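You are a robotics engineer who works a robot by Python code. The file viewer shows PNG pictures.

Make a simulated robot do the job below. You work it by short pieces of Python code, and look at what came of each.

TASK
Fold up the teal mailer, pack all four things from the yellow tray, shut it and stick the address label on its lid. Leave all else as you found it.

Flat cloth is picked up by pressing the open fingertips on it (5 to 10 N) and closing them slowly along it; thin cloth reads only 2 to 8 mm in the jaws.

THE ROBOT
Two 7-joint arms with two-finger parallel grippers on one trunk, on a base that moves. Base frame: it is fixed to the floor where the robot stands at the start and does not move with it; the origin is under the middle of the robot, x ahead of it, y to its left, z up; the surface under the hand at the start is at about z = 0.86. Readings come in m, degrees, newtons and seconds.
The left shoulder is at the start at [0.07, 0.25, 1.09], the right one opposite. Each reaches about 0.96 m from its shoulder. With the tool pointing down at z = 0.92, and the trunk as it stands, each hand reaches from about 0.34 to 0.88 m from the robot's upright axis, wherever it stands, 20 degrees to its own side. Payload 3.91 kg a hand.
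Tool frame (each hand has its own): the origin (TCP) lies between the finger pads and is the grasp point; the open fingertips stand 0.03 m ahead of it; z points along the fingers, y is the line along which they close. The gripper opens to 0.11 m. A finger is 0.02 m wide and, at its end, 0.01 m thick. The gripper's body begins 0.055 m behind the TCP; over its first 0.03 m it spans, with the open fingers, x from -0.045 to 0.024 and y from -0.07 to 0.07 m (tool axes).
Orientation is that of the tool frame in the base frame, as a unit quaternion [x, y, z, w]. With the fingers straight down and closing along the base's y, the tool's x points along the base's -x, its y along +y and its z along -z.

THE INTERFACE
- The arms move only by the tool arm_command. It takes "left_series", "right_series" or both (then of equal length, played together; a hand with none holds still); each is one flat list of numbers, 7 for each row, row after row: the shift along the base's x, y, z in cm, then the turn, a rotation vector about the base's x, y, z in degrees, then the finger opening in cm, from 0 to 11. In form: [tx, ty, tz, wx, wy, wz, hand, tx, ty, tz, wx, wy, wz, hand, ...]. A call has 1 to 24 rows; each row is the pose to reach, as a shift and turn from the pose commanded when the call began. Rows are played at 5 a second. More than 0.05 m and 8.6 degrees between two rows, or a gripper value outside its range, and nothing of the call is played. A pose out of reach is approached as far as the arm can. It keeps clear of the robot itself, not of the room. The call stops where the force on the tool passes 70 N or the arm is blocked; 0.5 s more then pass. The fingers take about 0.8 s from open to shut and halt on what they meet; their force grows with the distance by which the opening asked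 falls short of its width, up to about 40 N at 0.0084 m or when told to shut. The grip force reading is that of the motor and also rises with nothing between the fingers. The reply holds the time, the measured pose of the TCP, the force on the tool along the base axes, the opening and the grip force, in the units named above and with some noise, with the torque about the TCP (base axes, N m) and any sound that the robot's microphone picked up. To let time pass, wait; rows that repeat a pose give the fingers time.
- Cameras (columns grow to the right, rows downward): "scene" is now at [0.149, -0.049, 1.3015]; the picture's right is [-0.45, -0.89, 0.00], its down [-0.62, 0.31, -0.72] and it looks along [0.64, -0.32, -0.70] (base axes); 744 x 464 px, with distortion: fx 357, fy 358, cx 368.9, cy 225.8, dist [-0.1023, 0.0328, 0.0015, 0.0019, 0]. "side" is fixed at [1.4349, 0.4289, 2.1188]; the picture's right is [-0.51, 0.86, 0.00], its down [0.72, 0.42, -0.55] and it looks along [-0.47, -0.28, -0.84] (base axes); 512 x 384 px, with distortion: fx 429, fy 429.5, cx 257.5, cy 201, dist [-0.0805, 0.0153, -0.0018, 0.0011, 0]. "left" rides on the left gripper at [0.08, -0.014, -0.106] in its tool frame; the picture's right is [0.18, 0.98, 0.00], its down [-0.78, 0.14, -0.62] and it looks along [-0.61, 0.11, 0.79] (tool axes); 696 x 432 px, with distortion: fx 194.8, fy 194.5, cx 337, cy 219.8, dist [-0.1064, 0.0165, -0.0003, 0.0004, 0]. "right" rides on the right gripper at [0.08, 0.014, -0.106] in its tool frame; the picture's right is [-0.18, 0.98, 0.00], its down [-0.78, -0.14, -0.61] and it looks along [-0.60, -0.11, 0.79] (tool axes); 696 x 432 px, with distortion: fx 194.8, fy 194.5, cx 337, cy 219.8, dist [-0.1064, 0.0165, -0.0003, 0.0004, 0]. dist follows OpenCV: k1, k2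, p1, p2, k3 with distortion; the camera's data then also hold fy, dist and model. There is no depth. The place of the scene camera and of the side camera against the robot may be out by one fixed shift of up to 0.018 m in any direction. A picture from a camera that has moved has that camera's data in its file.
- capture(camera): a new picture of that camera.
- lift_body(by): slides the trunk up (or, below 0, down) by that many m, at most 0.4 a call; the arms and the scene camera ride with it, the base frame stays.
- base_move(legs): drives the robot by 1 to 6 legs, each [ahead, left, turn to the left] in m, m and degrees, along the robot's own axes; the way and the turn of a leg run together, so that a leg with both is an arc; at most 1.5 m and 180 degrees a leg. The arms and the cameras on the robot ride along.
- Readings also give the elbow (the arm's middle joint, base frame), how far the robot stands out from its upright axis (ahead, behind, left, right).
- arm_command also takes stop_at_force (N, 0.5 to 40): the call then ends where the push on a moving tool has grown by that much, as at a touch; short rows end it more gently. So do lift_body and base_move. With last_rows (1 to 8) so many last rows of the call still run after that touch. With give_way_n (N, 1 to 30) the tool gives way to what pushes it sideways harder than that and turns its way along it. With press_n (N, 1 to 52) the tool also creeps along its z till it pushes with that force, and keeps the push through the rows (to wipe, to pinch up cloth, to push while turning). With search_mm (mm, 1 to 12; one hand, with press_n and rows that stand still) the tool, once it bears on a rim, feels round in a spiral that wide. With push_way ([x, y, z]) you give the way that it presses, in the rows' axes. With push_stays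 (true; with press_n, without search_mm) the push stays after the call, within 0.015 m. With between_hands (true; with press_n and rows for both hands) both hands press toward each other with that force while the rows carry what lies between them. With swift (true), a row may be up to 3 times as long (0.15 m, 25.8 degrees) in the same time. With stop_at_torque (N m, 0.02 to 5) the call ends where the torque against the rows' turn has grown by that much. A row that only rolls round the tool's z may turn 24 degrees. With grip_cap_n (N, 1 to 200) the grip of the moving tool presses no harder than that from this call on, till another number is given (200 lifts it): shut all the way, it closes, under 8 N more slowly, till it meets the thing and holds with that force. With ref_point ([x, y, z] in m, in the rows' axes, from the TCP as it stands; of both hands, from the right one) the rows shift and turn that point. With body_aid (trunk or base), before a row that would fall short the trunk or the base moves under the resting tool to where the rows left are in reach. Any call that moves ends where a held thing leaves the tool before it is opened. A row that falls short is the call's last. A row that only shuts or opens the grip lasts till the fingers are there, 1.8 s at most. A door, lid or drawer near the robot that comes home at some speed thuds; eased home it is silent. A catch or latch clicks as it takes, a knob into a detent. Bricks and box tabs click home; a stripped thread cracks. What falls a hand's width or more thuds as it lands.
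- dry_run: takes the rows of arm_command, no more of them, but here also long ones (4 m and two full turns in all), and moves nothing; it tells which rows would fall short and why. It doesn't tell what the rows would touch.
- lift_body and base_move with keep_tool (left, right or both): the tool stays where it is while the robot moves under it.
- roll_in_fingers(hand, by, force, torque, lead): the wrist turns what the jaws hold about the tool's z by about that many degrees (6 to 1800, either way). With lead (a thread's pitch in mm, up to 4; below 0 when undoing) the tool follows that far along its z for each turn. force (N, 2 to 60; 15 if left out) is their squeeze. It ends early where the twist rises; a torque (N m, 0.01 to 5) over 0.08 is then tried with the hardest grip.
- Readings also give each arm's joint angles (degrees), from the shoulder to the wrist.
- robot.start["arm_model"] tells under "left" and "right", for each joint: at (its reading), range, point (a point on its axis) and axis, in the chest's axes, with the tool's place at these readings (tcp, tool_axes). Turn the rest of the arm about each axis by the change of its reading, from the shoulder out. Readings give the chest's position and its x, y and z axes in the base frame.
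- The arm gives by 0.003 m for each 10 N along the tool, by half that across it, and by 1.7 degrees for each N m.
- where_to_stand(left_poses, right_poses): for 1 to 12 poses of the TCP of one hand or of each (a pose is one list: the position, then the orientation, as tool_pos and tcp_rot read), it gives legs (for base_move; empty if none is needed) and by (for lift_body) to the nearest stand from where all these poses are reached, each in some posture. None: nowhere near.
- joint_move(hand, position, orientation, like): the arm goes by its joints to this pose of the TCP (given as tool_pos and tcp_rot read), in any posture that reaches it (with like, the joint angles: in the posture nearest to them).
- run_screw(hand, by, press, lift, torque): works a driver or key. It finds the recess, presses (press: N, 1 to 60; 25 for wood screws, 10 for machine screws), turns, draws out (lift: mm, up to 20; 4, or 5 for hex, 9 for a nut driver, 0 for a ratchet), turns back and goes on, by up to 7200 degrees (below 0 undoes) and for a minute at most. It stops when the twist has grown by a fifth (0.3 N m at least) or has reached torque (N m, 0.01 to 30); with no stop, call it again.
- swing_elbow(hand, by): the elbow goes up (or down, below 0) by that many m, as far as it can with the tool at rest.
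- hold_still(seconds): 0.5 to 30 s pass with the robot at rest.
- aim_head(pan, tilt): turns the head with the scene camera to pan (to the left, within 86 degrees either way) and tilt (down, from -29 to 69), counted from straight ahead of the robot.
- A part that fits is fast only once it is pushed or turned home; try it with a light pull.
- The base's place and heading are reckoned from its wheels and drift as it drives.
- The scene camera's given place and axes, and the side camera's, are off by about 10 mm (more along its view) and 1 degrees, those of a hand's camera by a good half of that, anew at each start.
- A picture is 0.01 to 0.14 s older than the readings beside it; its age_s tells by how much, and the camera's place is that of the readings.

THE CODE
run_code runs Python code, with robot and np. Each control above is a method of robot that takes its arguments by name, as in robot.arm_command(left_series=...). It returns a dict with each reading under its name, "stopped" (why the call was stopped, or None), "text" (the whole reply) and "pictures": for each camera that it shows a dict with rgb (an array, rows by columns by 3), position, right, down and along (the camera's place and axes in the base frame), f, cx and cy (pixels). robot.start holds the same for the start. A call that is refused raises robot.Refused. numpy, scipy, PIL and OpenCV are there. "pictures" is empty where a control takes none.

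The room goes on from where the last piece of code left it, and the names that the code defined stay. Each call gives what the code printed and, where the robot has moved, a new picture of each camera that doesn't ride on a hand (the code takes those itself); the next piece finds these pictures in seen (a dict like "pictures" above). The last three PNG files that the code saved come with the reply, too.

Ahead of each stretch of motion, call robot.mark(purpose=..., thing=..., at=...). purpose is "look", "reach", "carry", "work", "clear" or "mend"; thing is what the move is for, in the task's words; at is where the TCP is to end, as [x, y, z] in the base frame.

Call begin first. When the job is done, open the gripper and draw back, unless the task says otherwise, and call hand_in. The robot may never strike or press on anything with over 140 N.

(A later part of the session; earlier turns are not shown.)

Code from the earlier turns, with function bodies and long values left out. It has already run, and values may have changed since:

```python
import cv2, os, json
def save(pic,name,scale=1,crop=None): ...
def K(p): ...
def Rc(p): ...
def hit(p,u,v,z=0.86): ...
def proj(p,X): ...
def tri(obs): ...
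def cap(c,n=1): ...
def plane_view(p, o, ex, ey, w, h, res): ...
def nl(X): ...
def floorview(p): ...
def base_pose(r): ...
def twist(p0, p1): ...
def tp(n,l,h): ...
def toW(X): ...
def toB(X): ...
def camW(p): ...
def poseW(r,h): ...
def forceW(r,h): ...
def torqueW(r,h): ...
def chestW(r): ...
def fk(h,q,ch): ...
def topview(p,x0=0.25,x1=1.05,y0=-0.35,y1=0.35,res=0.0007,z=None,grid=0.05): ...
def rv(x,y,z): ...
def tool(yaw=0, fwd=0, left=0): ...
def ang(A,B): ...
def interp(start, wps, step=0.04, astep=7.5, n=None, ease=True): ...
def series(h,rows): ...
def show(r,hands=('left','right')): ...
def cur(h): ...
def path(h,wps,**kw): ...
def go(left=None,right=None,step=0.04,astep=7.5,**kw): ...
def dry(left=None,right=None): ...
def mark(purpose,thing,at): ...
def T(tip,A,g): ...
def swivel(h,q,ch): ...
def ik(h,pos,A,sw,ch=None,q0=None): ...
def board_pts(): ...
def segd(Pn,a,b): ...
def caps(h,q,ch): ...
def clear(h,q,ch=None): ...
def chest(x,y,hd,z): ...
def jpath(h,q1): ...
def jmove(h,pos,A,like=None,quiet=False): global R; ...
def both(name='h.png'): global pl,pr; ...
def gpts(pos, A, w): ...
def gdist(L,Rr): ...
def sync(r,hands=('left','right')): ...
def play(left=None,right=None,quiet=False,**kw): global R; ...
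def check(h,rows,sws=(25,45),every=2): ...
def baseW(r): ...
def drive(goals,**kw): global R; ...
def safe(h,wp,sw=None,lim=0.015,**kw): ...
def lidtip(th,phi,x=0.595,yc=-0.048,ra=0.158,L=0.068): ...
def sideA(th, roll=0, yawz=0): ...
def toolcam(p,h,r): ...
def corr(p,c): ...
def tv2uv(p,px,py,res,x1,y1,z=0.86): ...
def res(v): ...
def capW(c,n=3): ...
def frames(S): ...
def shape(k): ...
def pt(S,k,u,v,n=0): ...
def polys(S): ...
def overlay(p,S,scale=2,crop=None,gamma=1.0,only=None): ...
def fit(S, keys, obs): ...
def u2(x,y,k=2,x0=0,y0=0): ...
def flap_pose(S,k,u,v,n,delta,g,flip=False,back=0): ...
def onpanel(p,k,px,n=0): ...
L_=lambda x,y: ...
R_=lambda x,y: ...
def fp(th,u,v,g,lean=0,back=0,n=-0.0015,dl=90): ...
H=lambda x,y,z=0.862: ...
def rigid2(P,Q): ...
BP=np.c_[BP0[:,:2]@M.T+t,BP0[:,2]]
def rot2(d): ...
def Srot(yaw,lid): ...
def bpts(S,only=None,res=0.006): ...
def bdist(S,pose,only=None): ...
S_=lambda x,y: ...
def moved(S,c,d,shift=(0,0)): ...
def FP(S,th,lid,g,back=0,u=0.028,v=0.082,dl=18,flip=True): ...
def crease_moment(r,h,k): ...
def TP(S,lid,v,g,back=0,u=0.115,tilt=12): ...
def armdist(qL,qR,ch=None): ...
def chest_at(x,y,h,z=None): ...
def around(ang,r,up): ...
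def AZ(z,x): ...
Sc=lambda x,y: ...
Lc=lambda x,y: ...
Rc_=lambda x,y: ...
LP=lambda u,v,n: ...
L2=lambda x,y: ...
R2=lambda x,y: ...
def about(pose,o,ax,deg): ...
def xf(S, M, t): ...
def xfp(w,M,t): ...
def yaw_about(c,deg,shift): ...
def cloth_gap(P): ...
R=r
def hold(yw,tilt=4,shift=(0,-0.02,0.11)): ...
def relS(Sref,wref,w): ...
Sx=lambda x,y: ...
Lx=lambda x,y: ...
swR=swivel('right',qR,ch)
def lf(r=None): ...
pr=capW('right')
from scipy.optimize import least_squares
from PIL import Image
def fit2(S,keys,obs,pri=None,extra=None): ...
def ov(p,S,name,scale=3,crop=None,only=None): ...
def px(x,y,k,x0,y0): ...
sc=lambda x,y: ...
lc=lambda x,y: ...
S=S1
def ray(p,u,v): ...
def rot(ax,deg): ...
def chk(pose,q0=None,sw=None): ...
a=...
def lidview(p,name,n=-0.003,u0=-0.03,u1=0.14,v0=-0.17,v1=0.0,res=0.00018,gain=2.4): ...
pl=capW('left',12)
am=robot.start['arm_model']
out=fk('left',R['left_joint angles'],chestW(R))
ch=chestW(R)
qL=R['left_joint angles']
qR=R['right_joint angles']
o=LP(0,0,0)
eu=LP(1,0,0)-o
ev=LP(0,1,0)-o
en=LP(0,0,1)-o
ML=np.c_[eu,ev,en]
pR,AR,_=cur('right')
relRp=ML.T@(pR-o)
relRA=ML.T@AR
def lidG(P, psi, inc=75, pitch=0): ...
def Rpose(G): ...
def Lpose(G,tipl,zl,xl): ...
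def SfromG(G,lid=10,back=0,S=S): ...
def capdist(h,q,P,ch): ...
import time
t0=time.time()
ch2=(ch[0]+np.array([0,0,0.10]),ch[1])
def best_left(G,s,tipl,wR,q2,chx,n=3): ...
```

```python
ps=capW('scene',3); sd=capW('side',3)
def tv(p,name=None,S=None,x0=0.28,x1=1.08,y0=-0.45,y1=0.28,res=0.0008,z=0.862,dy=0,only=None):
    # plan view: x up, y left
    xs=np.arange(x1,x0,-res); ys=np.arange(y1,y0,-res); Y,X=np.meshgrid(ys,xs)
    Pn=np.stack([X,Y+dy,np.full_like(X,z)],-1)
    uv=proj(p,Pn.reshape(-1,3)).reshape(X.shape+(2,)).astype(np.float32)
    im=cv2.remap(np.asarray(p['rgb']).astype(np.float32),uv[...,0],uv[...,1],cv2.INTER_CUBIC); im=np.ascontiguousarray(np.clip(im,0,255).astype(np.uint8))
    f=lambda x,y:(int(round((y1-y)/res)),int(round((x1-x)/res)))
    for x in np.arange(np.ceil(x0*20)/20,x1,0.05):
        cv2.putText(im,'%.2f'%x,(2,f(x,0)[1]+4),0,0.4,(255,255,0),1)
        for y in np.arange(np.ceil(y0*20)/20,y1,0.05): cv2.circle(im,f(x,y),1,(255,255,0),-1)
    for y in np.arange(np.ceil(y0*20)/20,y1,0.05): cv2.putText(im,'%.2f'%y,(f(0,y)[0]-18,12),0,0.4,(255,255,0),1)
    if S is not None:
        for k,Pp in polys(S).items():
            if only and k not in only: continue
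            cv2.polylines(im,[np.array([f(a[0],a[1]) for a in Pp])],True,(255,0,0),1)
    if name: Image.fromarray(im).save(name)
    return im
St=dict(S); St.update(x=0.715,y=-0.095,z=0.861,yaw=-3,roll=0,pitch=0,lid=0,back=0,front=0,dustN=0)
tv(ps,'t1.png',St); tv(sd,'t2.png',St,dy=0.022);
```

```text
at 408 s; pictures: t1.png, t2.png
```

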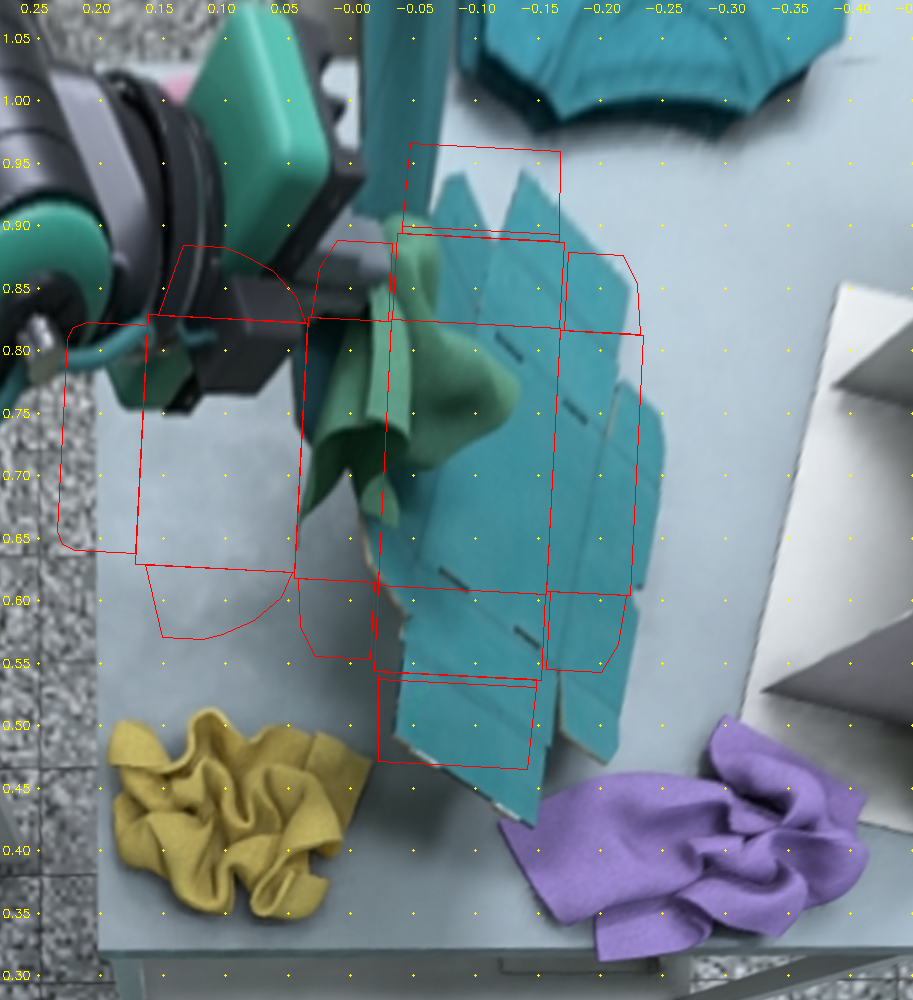

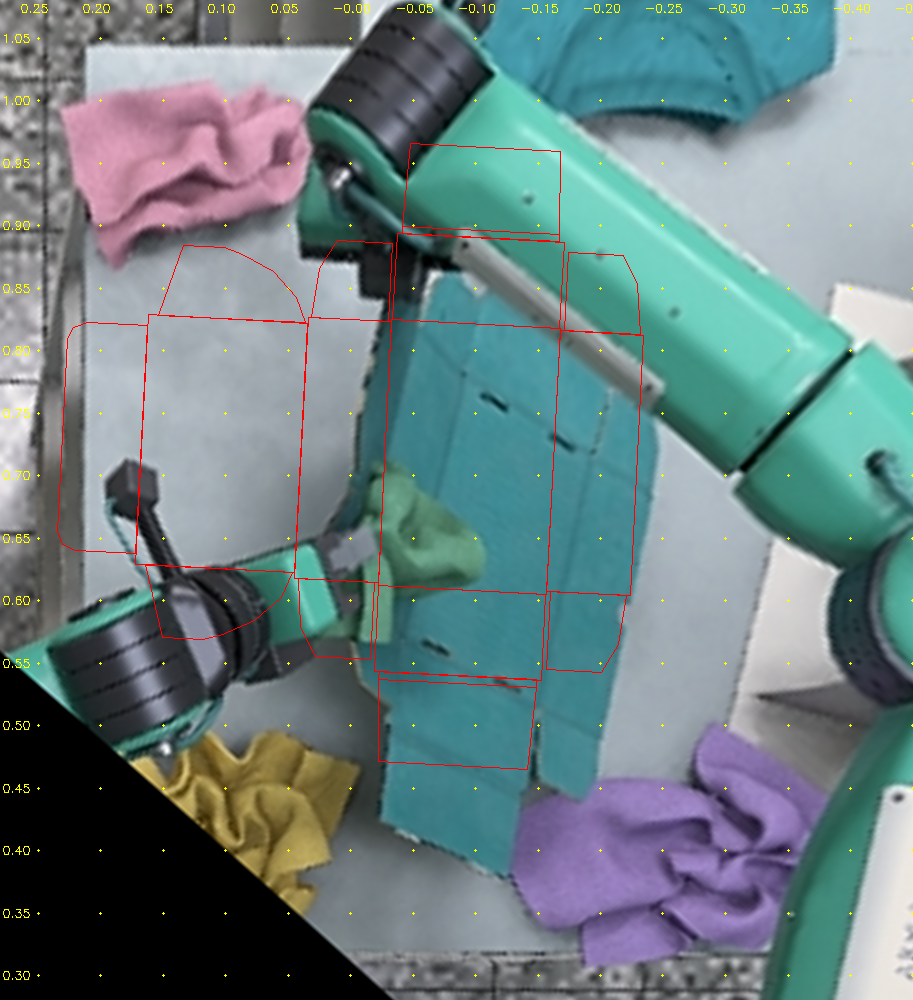

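```python
def GfromS(s):
    o=pt(s,'lid',0,0,0); return o,np.c_[pt(s,'lid',1,0,0)-o,pt(s,'lid',0,1,0)-o,pt(s,'lid',0,0,1)-o]
St=dict(S); St.update(x=0.716,y=-0.100,z=0.865,yaw=-1,roll=0,pitch=0,lid=70,back=0,front=0)
G1=GfromS(S); G2=GfromS(St)
w1=cur('right'); w3=Rpose(G2)
Mm=rot([0,0,1],13)@G1[1]; Gm=(np.array([0.722,0.03,0.965]),Mm); w2=Rpose(Gm)
for G in (G1,Gm,G2): print(G[0].round(3),G[1].round(2).tolist())
pL,AL,_=cur('left')
Apin=AZ((0,-0.1,-1),(0,1,0))
l1=(pL-0.004*AL[:,2]+0.004*en,AL,0.022); l2=(pL-0.07*AL[:,2]+0.01*eu,AL,0.03)
l3=T((0.575,0.165,1.07),AZ((0.25,-0.25,-1),(0.35,1,0)),0.08)
qL=R['left_joint angles']; qR=R['right_joint angles']; ch=chestW(R); swL=swivel('left',qL,ch); swR=swivel('right',qR,ch)
for wl,wr in ((l2,w1),(l3,w2),(l3,w3)):
    q1,e1=ik('left',wl[0],wl[1],swL,ch,qL); q2,e2=ik('right',wr[0],wr[1],swR,ch,qR)
    print(wr[0].round(3),np.round(q1),round(e1,3),np.round(q2),round(e2,3),'arm',armdist(q1,q2),'g',gdist(wl,wr),clear('left',q1)[1],clear('right',q2)[0].min())
print(bdist(St,l3))
```

```text
[0.668 0.007 0.999] [[0.24, 0.95, -0.21], [0.22, -0.26, -0.94], [0.95, -0.18, 0.28]]
[0.722 0.03  0.965] [[0.18, 0.98, 0.01], [0.27, -0.04, -0.96], [0.95, -0.18, 0.28]]
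[0.718 0.034 0.865] [[0.01, 1.0, -0.02], [0.34, -0.02, -0.94], [0.94, 0.0, 0.34]]
[0.743 0.029 1.123] [  46.   22.  -47.  124. -133.   70.   87.] 0.0 [  99.   16. -108.   65.  -91.   91.   62.] 0.0 arm 0.134 g 0.12 0.235 0.21
[0.789 0.068 1.089] [  53.   14.  -50.  106. -130.  105.  133.] 0.0 [  94.    7. -108.   50.  -94.   85.   45.] 0.0 arm 0.068 g 0.089 0.195 0.226
[0.762 0.083 0.996] [  53.   14.  -50.  106. -130.  105.  133.] 0.0 [  88.    9. -111.   62. -110.   78.   61.] 0.0 arm -0.001 g 0.003 0.195 0.194
(0.062, array([0.646, 0.101, 1.044]))
at 408 s; pictures: none, as the robot has not moved
```

```python
Gm=(np.array([0.708,0.025,0.96]),rot([0,0,1],11)@G1[1]); w2=Rpose(Gm)
l3=T((0.52,0.20,1.07),AZ((0.35,-0.3,-1),(0.5,1,0)),0.07)
for wl,wr in ((l3,w2),(l3,w3)):
    q1,e1=ik('left',wl[0],wl[1],swL,ch,qL); q2,e2=ik('right',wr[0],wr[1],swR,ch,qR)
    a_=armdist(q1,q2); g_=gdist(wl,wr); print(np.round(q1),np.round(q2),a_,g_); assert a_>0.04 and g_>0.04
mark('clear','green cloth',l3[0])
r=go(left=[l1,l2],step=0.025)
mark('carry','teal mailer',w3[0])
r=go(left=[l3],right=[w2,w3],step=0.022,astep=5)
S=dict(St)
both('a.png'); ps=capW('scene'); tv(ps,'t1.png',S,only=['base','front','back','sideN','innN','sideF','innF']);
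```

```text
[  47.   21.  -48.  121. -132.  105.  129.] [  95.    9. -108.   55.  -94.   85.   49.] 0.134 0.149
[  47.   21.  -48.  121. -132.  105.  129.] [  88.    9. -111.   62. -110.   78.   61.] 0.075 0.064
t 409.9 stopped: None
  left tcp [0.5272 0.1305 1.1773] tip [0.5414 0.1089 1.1622] z [ 0.48 -0.72 -0.5 ] F [0.7 0.4 0.6] T [ 0.03 -0.01  0.  ] w 0.0322 gf 0.0 
     elbow [0.34 0.56 1.07] [47.6, 23.4, -48.8, 124.4, -133.7, 68.4, 89.5]
  >> left joints allow a turn about the tool's z of: [340.0, -110.0]
t 413.2 stopped: None
  left tcp [0.5096 0.2075 1.0976] tip [0.5193 0.1993 1.0704] z [ 0.32 -0.27 -0.91] F [ 0.4  0.1 -0.4] T [-0.07  0.02  0.02] w 0.0726 gf 0.2 
     elbow [0.35 0.56 1.08] [50.3, 24.0, -51.9, 121.8, -129.4, 101.2, 132.4]
  right tcp [0.7587 0.0866 1.0025] tip [0.7658 0.076  0.9754] z [ 0.24 -0.35 -0.9 ] F [0.9 0.3 1.2] T [-0.11  0.35 -0.07] w 0.0024 gf 40.8 
     elbow [ 0.48 -0.11  1.3 ] [90.3, 6.5, -114.4, 59.0, -101.1, 78.8, 57.5]
  >> left joints allow a turn about the tool's z of: [330.0, -50.0]
  >> right joints allow a turn about the tool's z of: [110.0, -230.0]
at 413 s; pictures: scene, side, a.png, t1.png
```

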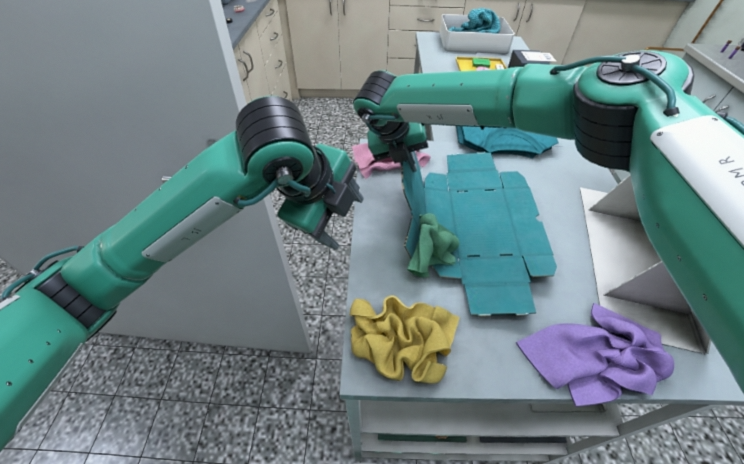

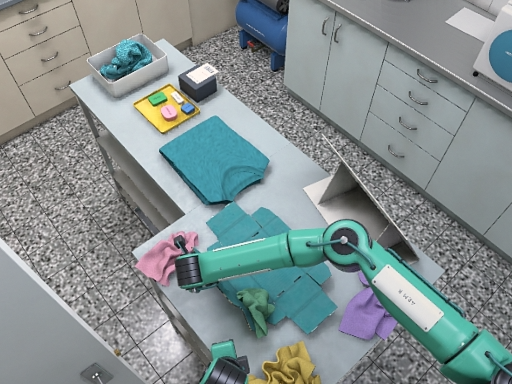

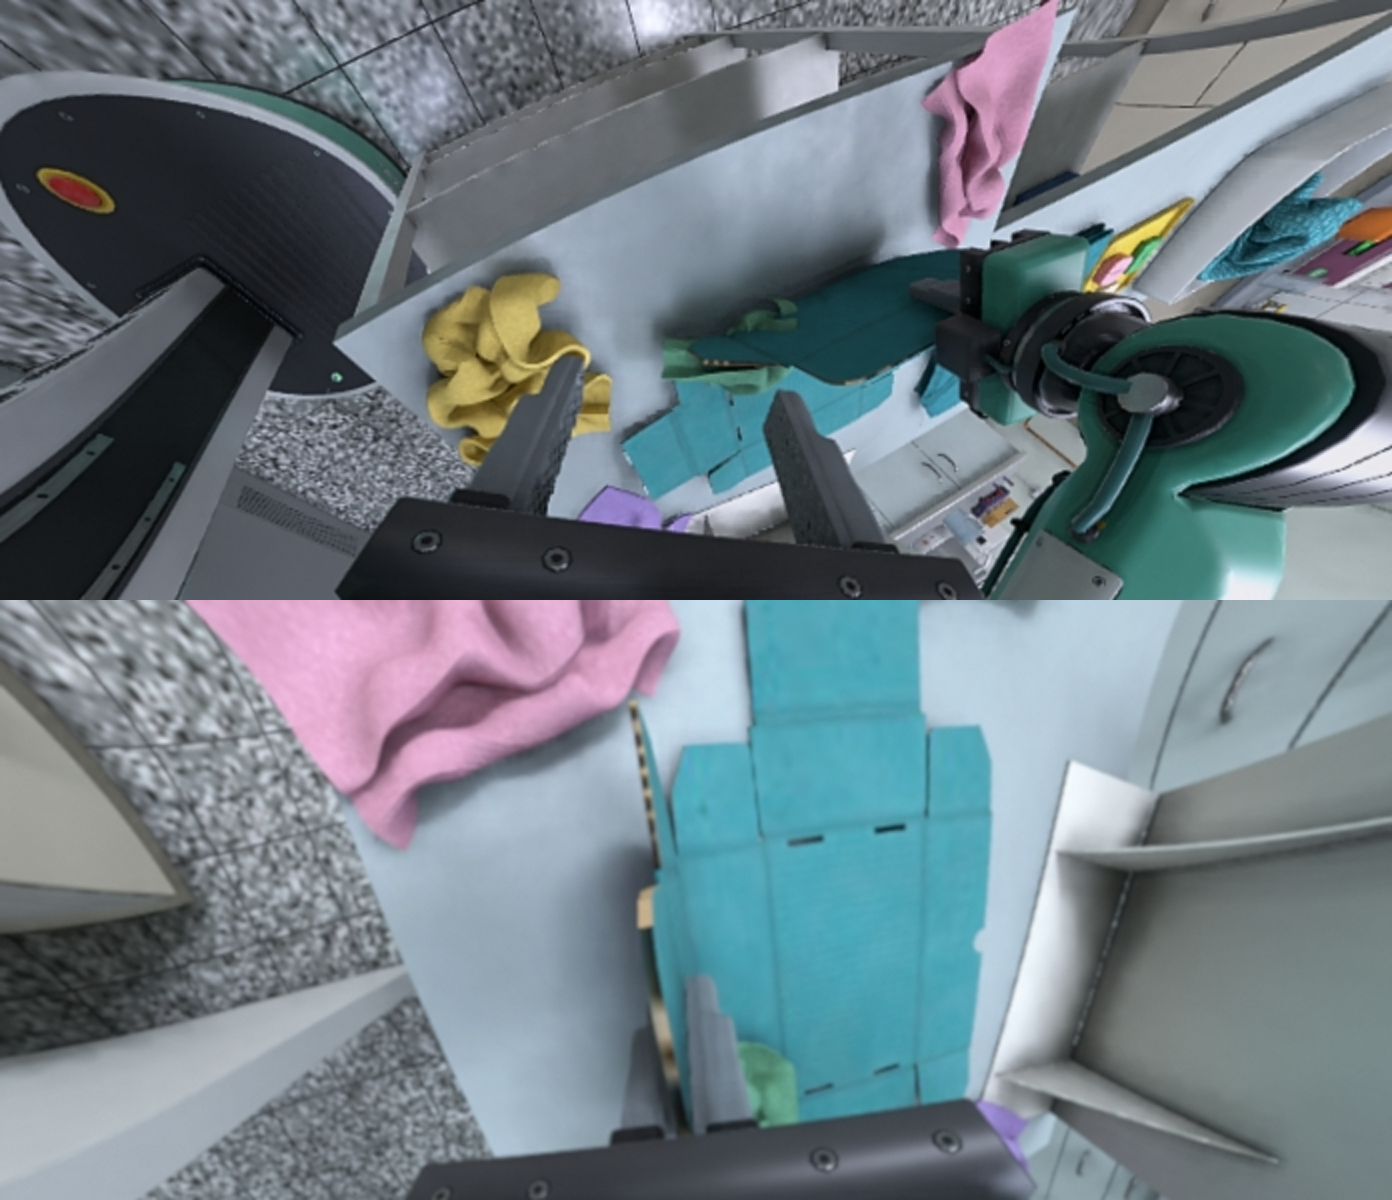

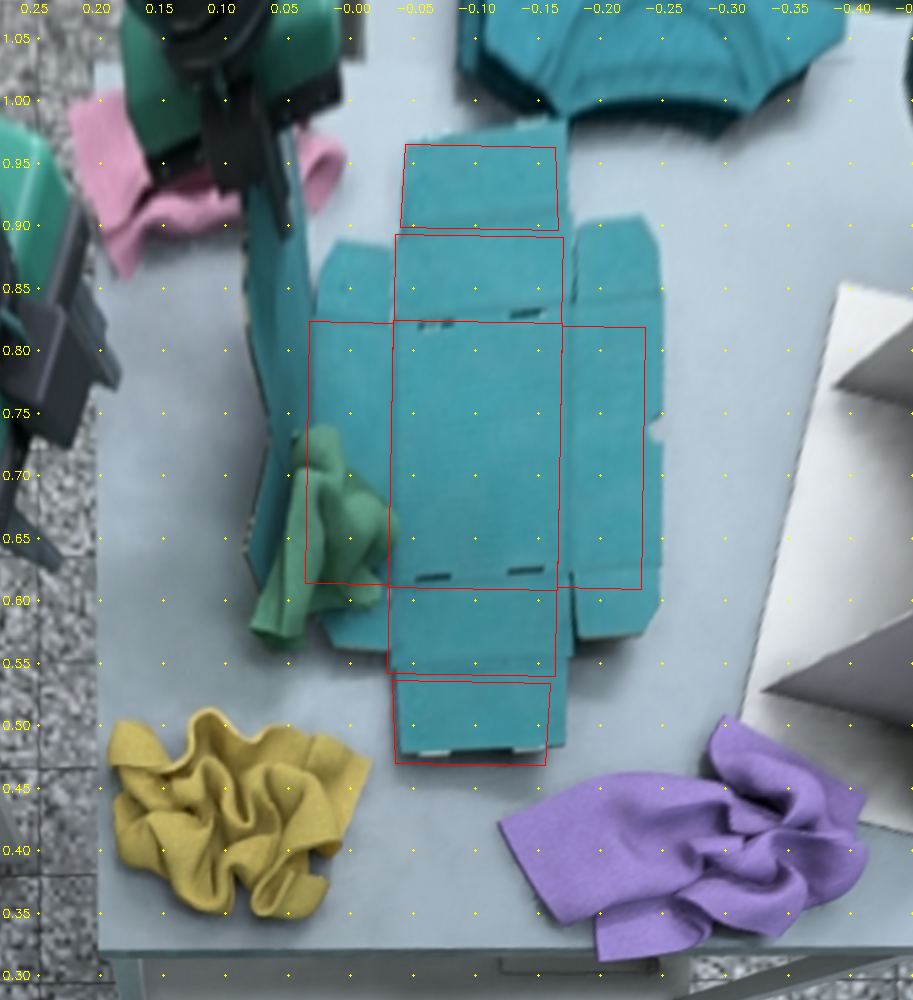

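```python
save(ps,'s.png',6,crop=(390,140,580,330)); save(pr,'r.png',5,crop=(290,0,520,270))
```

```text
at 413 s; pictures: s.png, r.png
```

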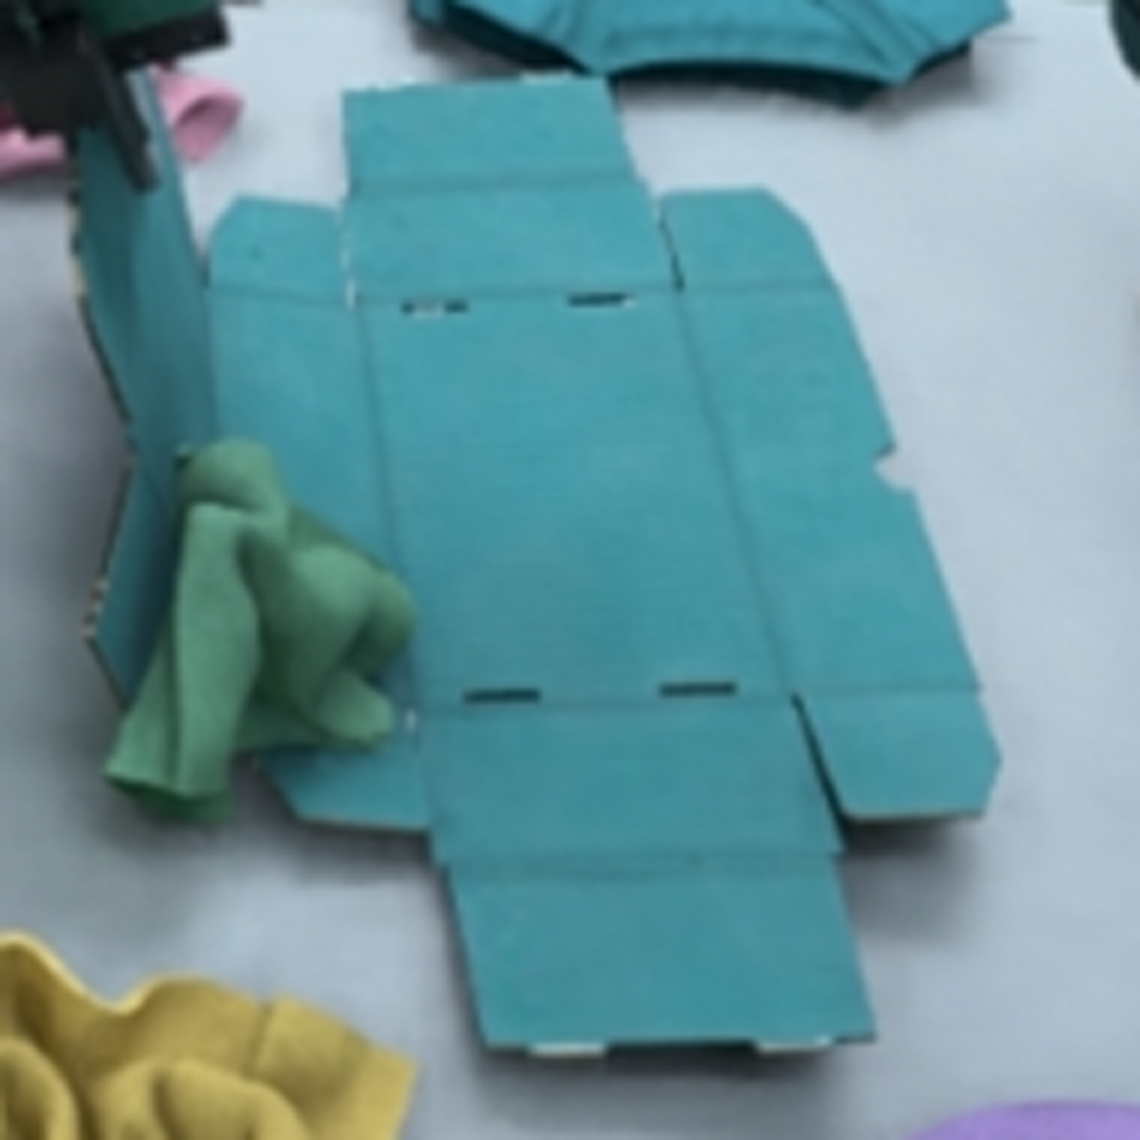

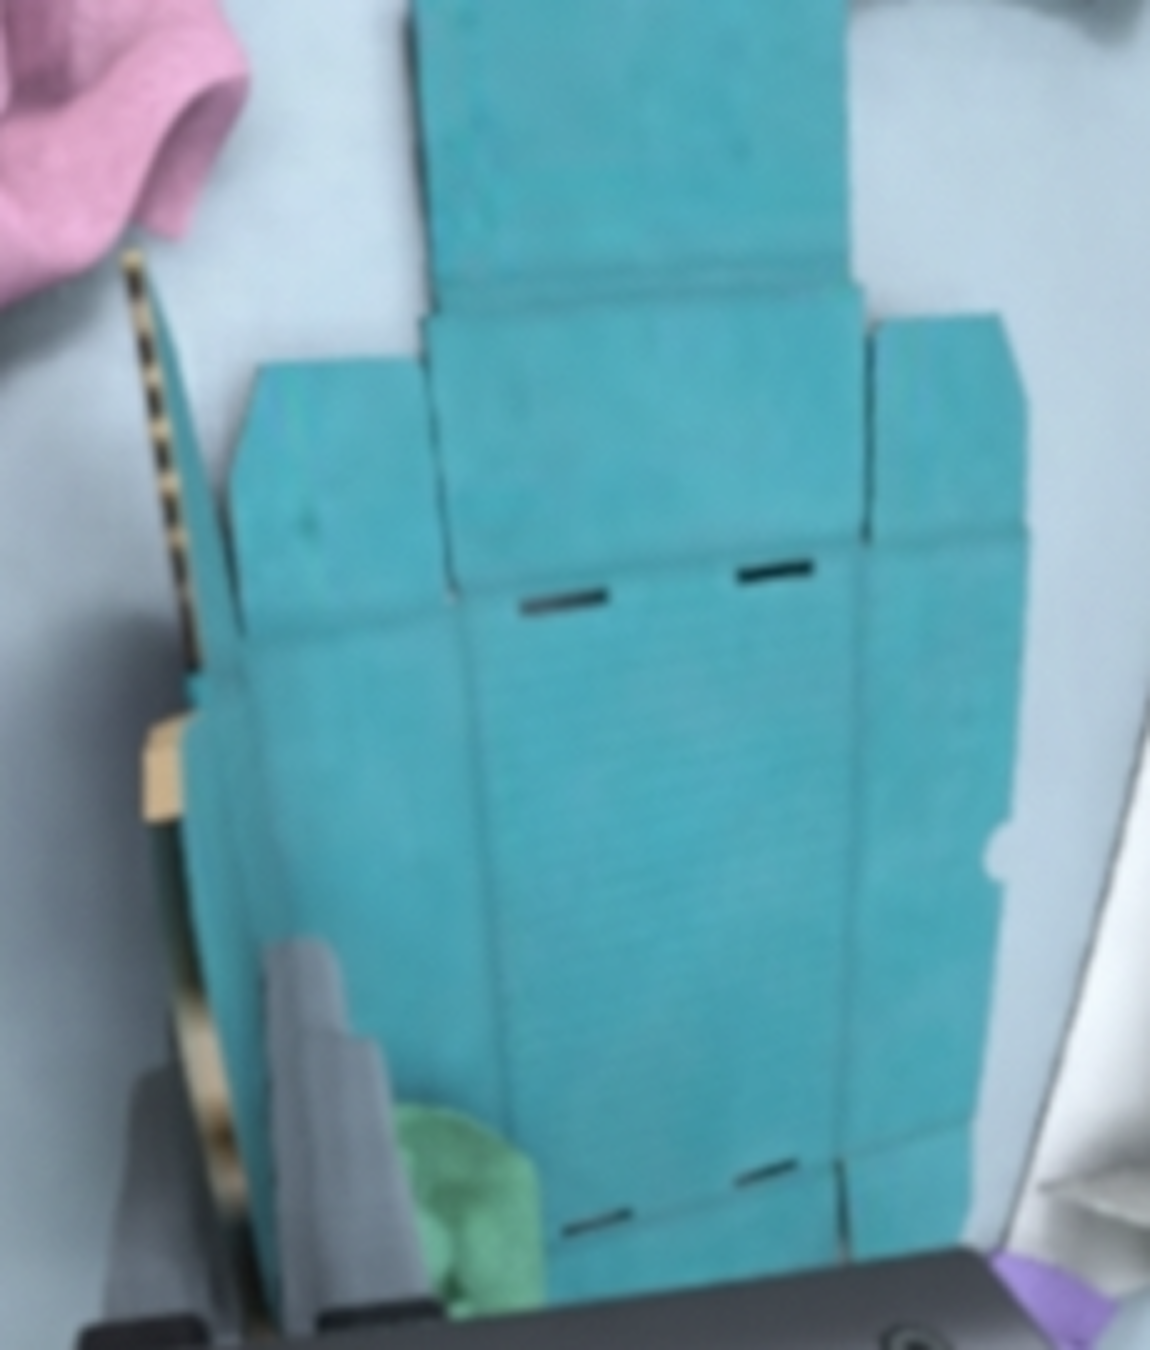

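```python
sc=lambda x,y:px(x,y,6,390,140); rc=lambda x,y:px(x,y,5,290,0)
obs=[(ps,'base',(a,0.035,0),sc(435,307),1),(ps,'base',(a,-0.035,0),sc(600,300),1),(ps,'base',(-a,0.035,0),sc(502,696),1),(ps,'base',(-a,-0.035,0),sc(698,689),1),
(pr,'base',(a,0.035,0),rc(564,602),1),(pr,'base',(a,-0.035,0),rc(775,572),1),(pr,'base',(-a,0.035,0),rc(597,1222),1),(pr,'base',(-a,-0.035,0),rc(766,1173),1),
(pr,'front',(0.067,0.1045,0),rc(1029,528),1),(pr,'front',(0.067,-0.1045,0),rc(973,1115),1),(ps,'front',(0.067,0.1045,0),sc(843,290),1),(ps,'front',(0.067,-0.1045,0),sc(980,690),1),
(pr,'back',(0.067,0.1045,0),rc(243,640),1),(ps,'back',(0.067,0.1045,0),sc(208,288),1),(pr,'lid',(0.128,0.1,-0.0015),rc(196,685),1)] if False else None
a=0.1005
obs=[(ps,'base',(a,0.035,0),sc(435,307),1),(ps,'base',(a,-0.035,0),sc(600,300),1),(ps,'base',(-a,0.035,0),sc(502,696),1),(ps,'base',(-a,-0.035,0),sc(698,689),1),
(pr,'base',(a,0.035,0),rc(564,602),1),(pr,'base',(a,-0.035,0),rc(775,572),1),(pr,'base',(-a,0.035,0),rc(597,1222),1),(pr,'base',(-a,-0.035,0),rc(766,1173),1),
(pr,'front',(0.067,0.1045,0),rc(1029,528),1),(pr,'front',(0.067,-0.1045,0),rc(973,1115),1),(ps,'front',(0.067,0.1045,0),sc(843,290),1),(ps,'front',(0.067,-0.1045,0),sc(980,690),1),
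(pr,'back',(0.067,0.1045,0),rc(243,640),1),(ps,'back',(0.067,0.1045,0),sc(208,288),1),(pr,'lid',(0.128,0.1,-0.0015),rc(196,685),1)]
S=fit2(S,['x','y','z','yaw','roll','pitch','lid','back','front'],obs)
print(LP(0,-0.1,0).round(4),LP(0,0.1,0).round(4),pt(S,'front',0.067,0,0).round(4))
ov(pr,S,'o.png',4,(290,0,520,270))
```

```text
{'x': 0.7148, 'y': -0.1002, 'z': 0.8693, 'yaw': -0.4243, 'roll': -7.6481, 'pitch': -0.7389, 'lid': 59.8667, 'back': 16.1546, 'front': -1.9083}
res [-0.4  0.3  0.  -0.  -0.3  0.9 -0.4  0.7  0.7  1.2  1.   0.6  0.3 -0.7
  0.3 -1.   0.5  0.   0.2 -1.2 -1.1 -0.8 -0.6  0.7  0.1  1.8 -1.  -0.8
 -0.2 -1. ]
[0.6157 0.0336 0.869 ] [0.8156 0.0323 0.8715] [ 0.7137 -0.2338  0.885 ]
at 413 s; pictures: o.png
```

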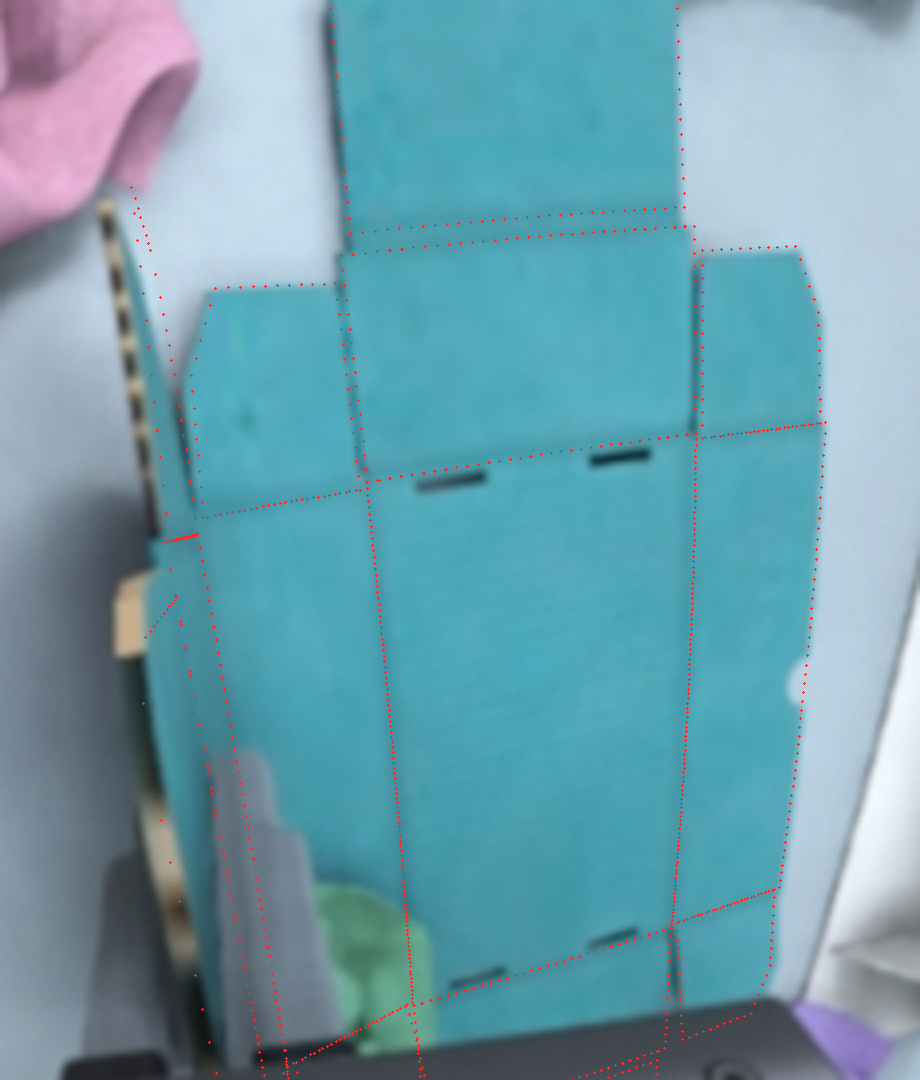

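```python
pR,AR,_=cur('right'); qL=R['left_joint angles']; qR=R['right_joint angles']; ch=chestW(R); swL=swivel('left',qL,ch); swR=swivel('right',qR,ch)
r1=(pR-0.003*AR[:,2],AR,0.02); r2=(pR-0.10*AR[:,2],AR,0.035)
AD=AZ((0.3,0.25,-0.92),(1,0,0))
r3=T((0.70,-0.02,1.05),AZ((0.3,0.0,-0.95),(1,0,0)),0.05)
r4=T((0.675,-0.03,0.97),AD,0.05)
l4=T((0.69,0.125,1.03),Apin,0.10)
def pair(wl,wr,q1=None,q2=None,pr_=True):
    q1,e1=ik('left',wl[0],wl[1],swL,ch,qL); q2,e2=ik('right',wr[0],wr[1],swR,ch,qR)
    a_=armdist(q1,q2); g_=gdist(wl,wr); b_=clear('right',q2)[0].min(); d_=clear('left',q1)[1]
    if pr_: print(np.round(q1),round(e1,3),np.round(q2),round(e2,3),'arm',a_,'g',g_,'door',d_,'board',b_)
    return min(a_,g_),b_,d_
pair(cur('left'),r2); pair(cur('left'),r3); pair(l4,r4); pair(T((0.6,0.16,1.05),Apin,0.1),T((0.69,-0.025,1.01),AZ((0.3,0.12,-0.95),(1,0,0)),0.05))
pair(T((0.69,0.174,0.862),Apin,0.10),T((0.67,0.05,0.865),AD,0.05))
```

```text
[  50.   24.  -52.  121. -129.  101.  132.] 0.0 [  98.    8. -112.   71. -102.   83.   65.] 0.0 arm 0.052 g 0.051 door 0.221 board 0.237
[  50.   24.  -52.  121. -129.  101.  132.] 0.0 [ 104.   35. -118.   93.  -96.   61.   62.] 0.0 arm 0.142 g 0.134 door 0.221 board 0.178
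[  67.   -0.  -56.   62. -124.  101.  139.] 0.0 [  96.   43. -120.   96.  -96.   42.   61.] 0.0 arm 0.066 g 0.082 door 0.168 board 0.109
[  61.   10.  -55.   88. -120.  109.  151.] 0.0 [ 101.   39. -119.   95.  -96.   52.   62.] 0.0 arm 0.072 g 0.092 door 0.186 board 0.149
[  56.    4.  -59.   56. -129.   87.  130.] 0.0 [  85.   31. -119.   88. -108.   37.   74.] 0.0 arm 0.024 g 0.039 door 0.135 board 0.077
at 413 s; pictures: none, as the robot has not moved
```

```python
mark('clear','teal mailer lid',r2[0])
r=go(right=[r1,r2],step=0.03,quiet=True)
mark('reach','green cloth and mailer lid',r4[0])
lw=cur('left')
r=go(right=[r3,r4],left=[T((0.55,0.19,1.07),AZ((0.25,-0.25,-1),(0.35,1,0)),0.08),l4],step=0.03)
both('a.png'); ps=capW('scene'); save(ps,'s.png',5,crop=(330,130,580,330))
```

```text
t 419.2 stopped: None
  left tcp [0.6893 0.1279 1.0611] tip [0.6894 0.1249 1.0312] z [ 0.  -0.1 -1. ] F [ 0.5 -0.4  0. ] T [-0.03 -0.02  0.02] w 0.0996 gf 0.0 
     elbow [0.44 0.41 1.16] [66.6, 0.5, -55.9, 63.8, -123.9, 101.9, 139.1]
  right tcp [ 0.6666 -0.0366  0.9979] tip [ 0.6757 -0.0288  0.9704] z [ 0.3   0.26 -0.92] F [ 0.4 -0.2  0.4] T [ 0.02  0.02 -0.01] w 0.0497 gf 0.0 
     elbow [ 0.38 -0.36  1.29] [87.2, 45.8, -106.0, 97.0, -101.8, 49.7, 60.3]
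  >> left joints allow a turn about the tool's z of: [310.0, -50.0]
  >> right joints allow a turn about the tool's z of: [110.0, -230.0]
at 419 s; pictures: scene, side, a.png, s.png
```

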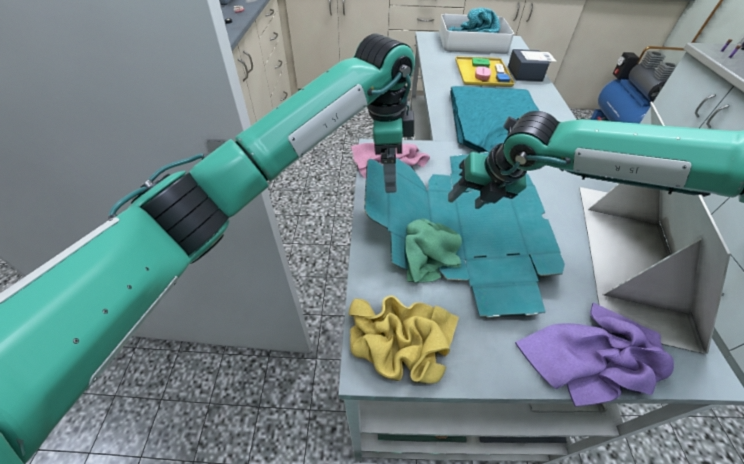

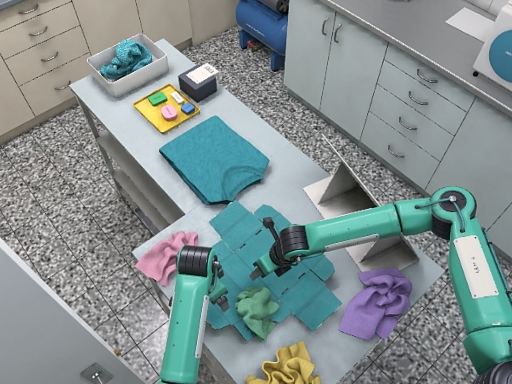

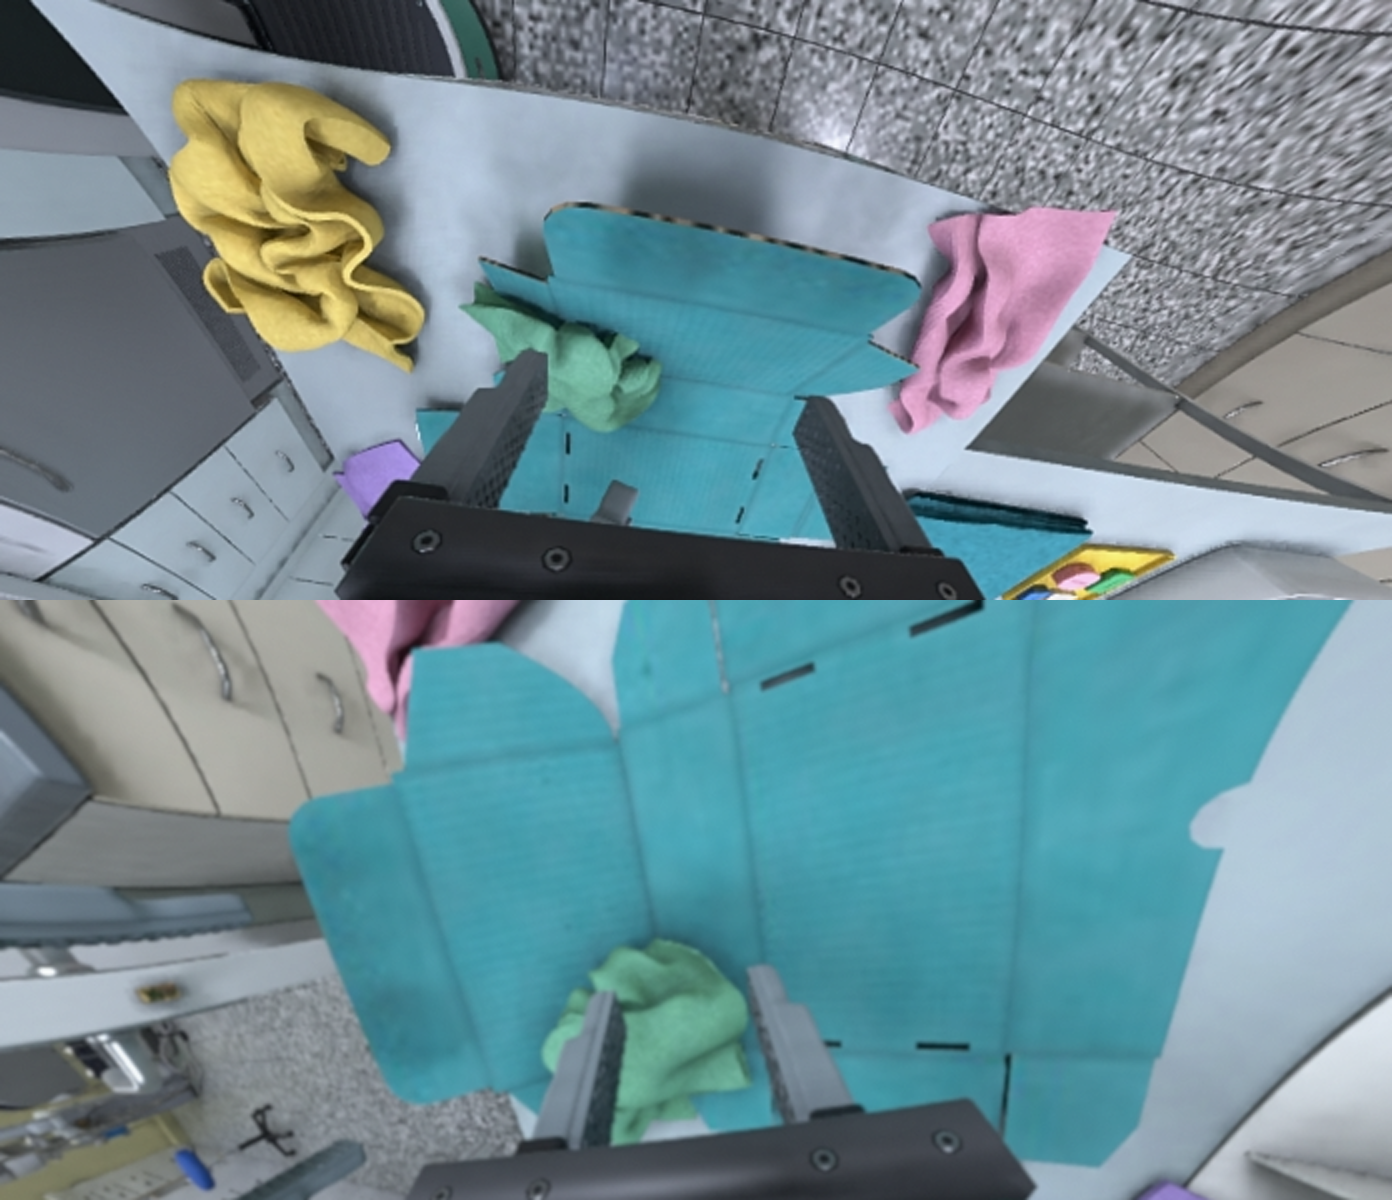

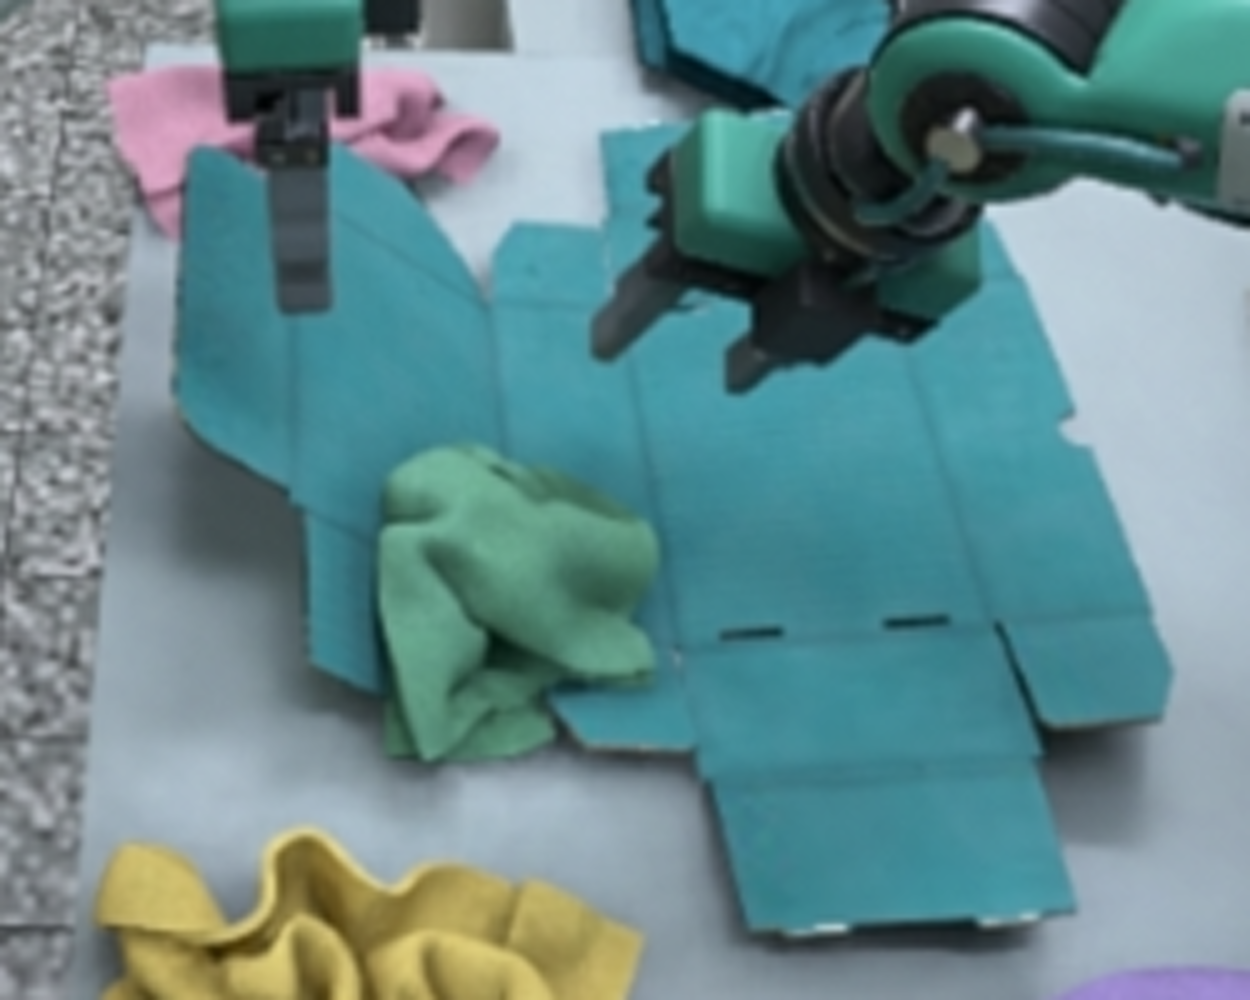

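```python
L2=lambda x,y:px(x,y,2,0,0); R2=lambda x,y:px(x,y-600,2,0,0); sc=lambda x,y:px(x,y,5,330,130)
obs=[(ps,'base',(-a,0.035,0),sc(751,633),1),(ps,'base',(-a,-0.035,0),sc(916,622),1),(ps,'front',(0.067,-0.1045,0),sc(1150,610),1),(ps,'back',(0.067,0.1045,0),sc(488,300),1),
(pr,'base',(a,0.035,0),R2(787,676),1),(pr,'base',(a,-0.035,0),R2(946,618),1),(pr,'base',(-a,-0.035,0),R2(943,1046),1),(pr,'front',(0.067,-0.1045,0),R2(1160,1056),1),(pr,'back',(0.067,0.1045,0),R2(618,738),1),
(pr,'lid',(0.128,0.1,0),R2(392,774),1),(pl,'lid',(0.128,0.1,0),L2(868,338),1),(pl,'lid',(0.128,-0.1,0),L2(547,278),1),(ps,'lid',(0.128,-0.1,0),sc(290,502),1),
(pl,'base',(-a,0.035,0),L2(568,443),1),(pl,'base',(-a,-0.035,0),L2(567,493),1),(pl,'base',(a,0.035,0),L2(757,468),1),(pl,'base',(a,-0.035,0),L2(740,514),1)]
S=fit2(S,['x','y','z','yaw','roll','pitch','lid','back','front'],obs)
print(LP(0,-0.1,0).round(4),LP(0,0.1,0).round(4),LP(0.128,0,0).round(4),pt(S,'front',0.067,0,0).round(4))
ov(pr,S,'o.png',3,(120,0,680,300)); ov(pl,S,'o2.png',4,(200,70,500,290))
```

```text
{'x': 0.7115, 'y': -0.1116, 'z': 0.8756, 'yaw': 0.3182, 'roll': -8.3701, 'pitch': -0.3056, 'lid': 45.208, 'back': 2.3978, 'front': -1.4352}
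res [-0.8 -0.1 -0.9  0.1 -0.3  1.6 -1.2  1.9 -0.5  0.6  0.5  0.5  0.8  1.
  0.6  0.2  0.6 -1.7  0.8 -2.1  3.8 -0.7 -3.6 -0.3  1.6  3.2  0.6  0.1
  0.8 -0.   1.3  0.1  0.9 -0.2]
[0.6108 0.0212 0.8582] [0.8108 0.0224 0.8593] [0.7098 0.121  0.9397] [ 0.7122 -0.2449  0.8935]
at 419 s; pictures: o.png, o2.png
```

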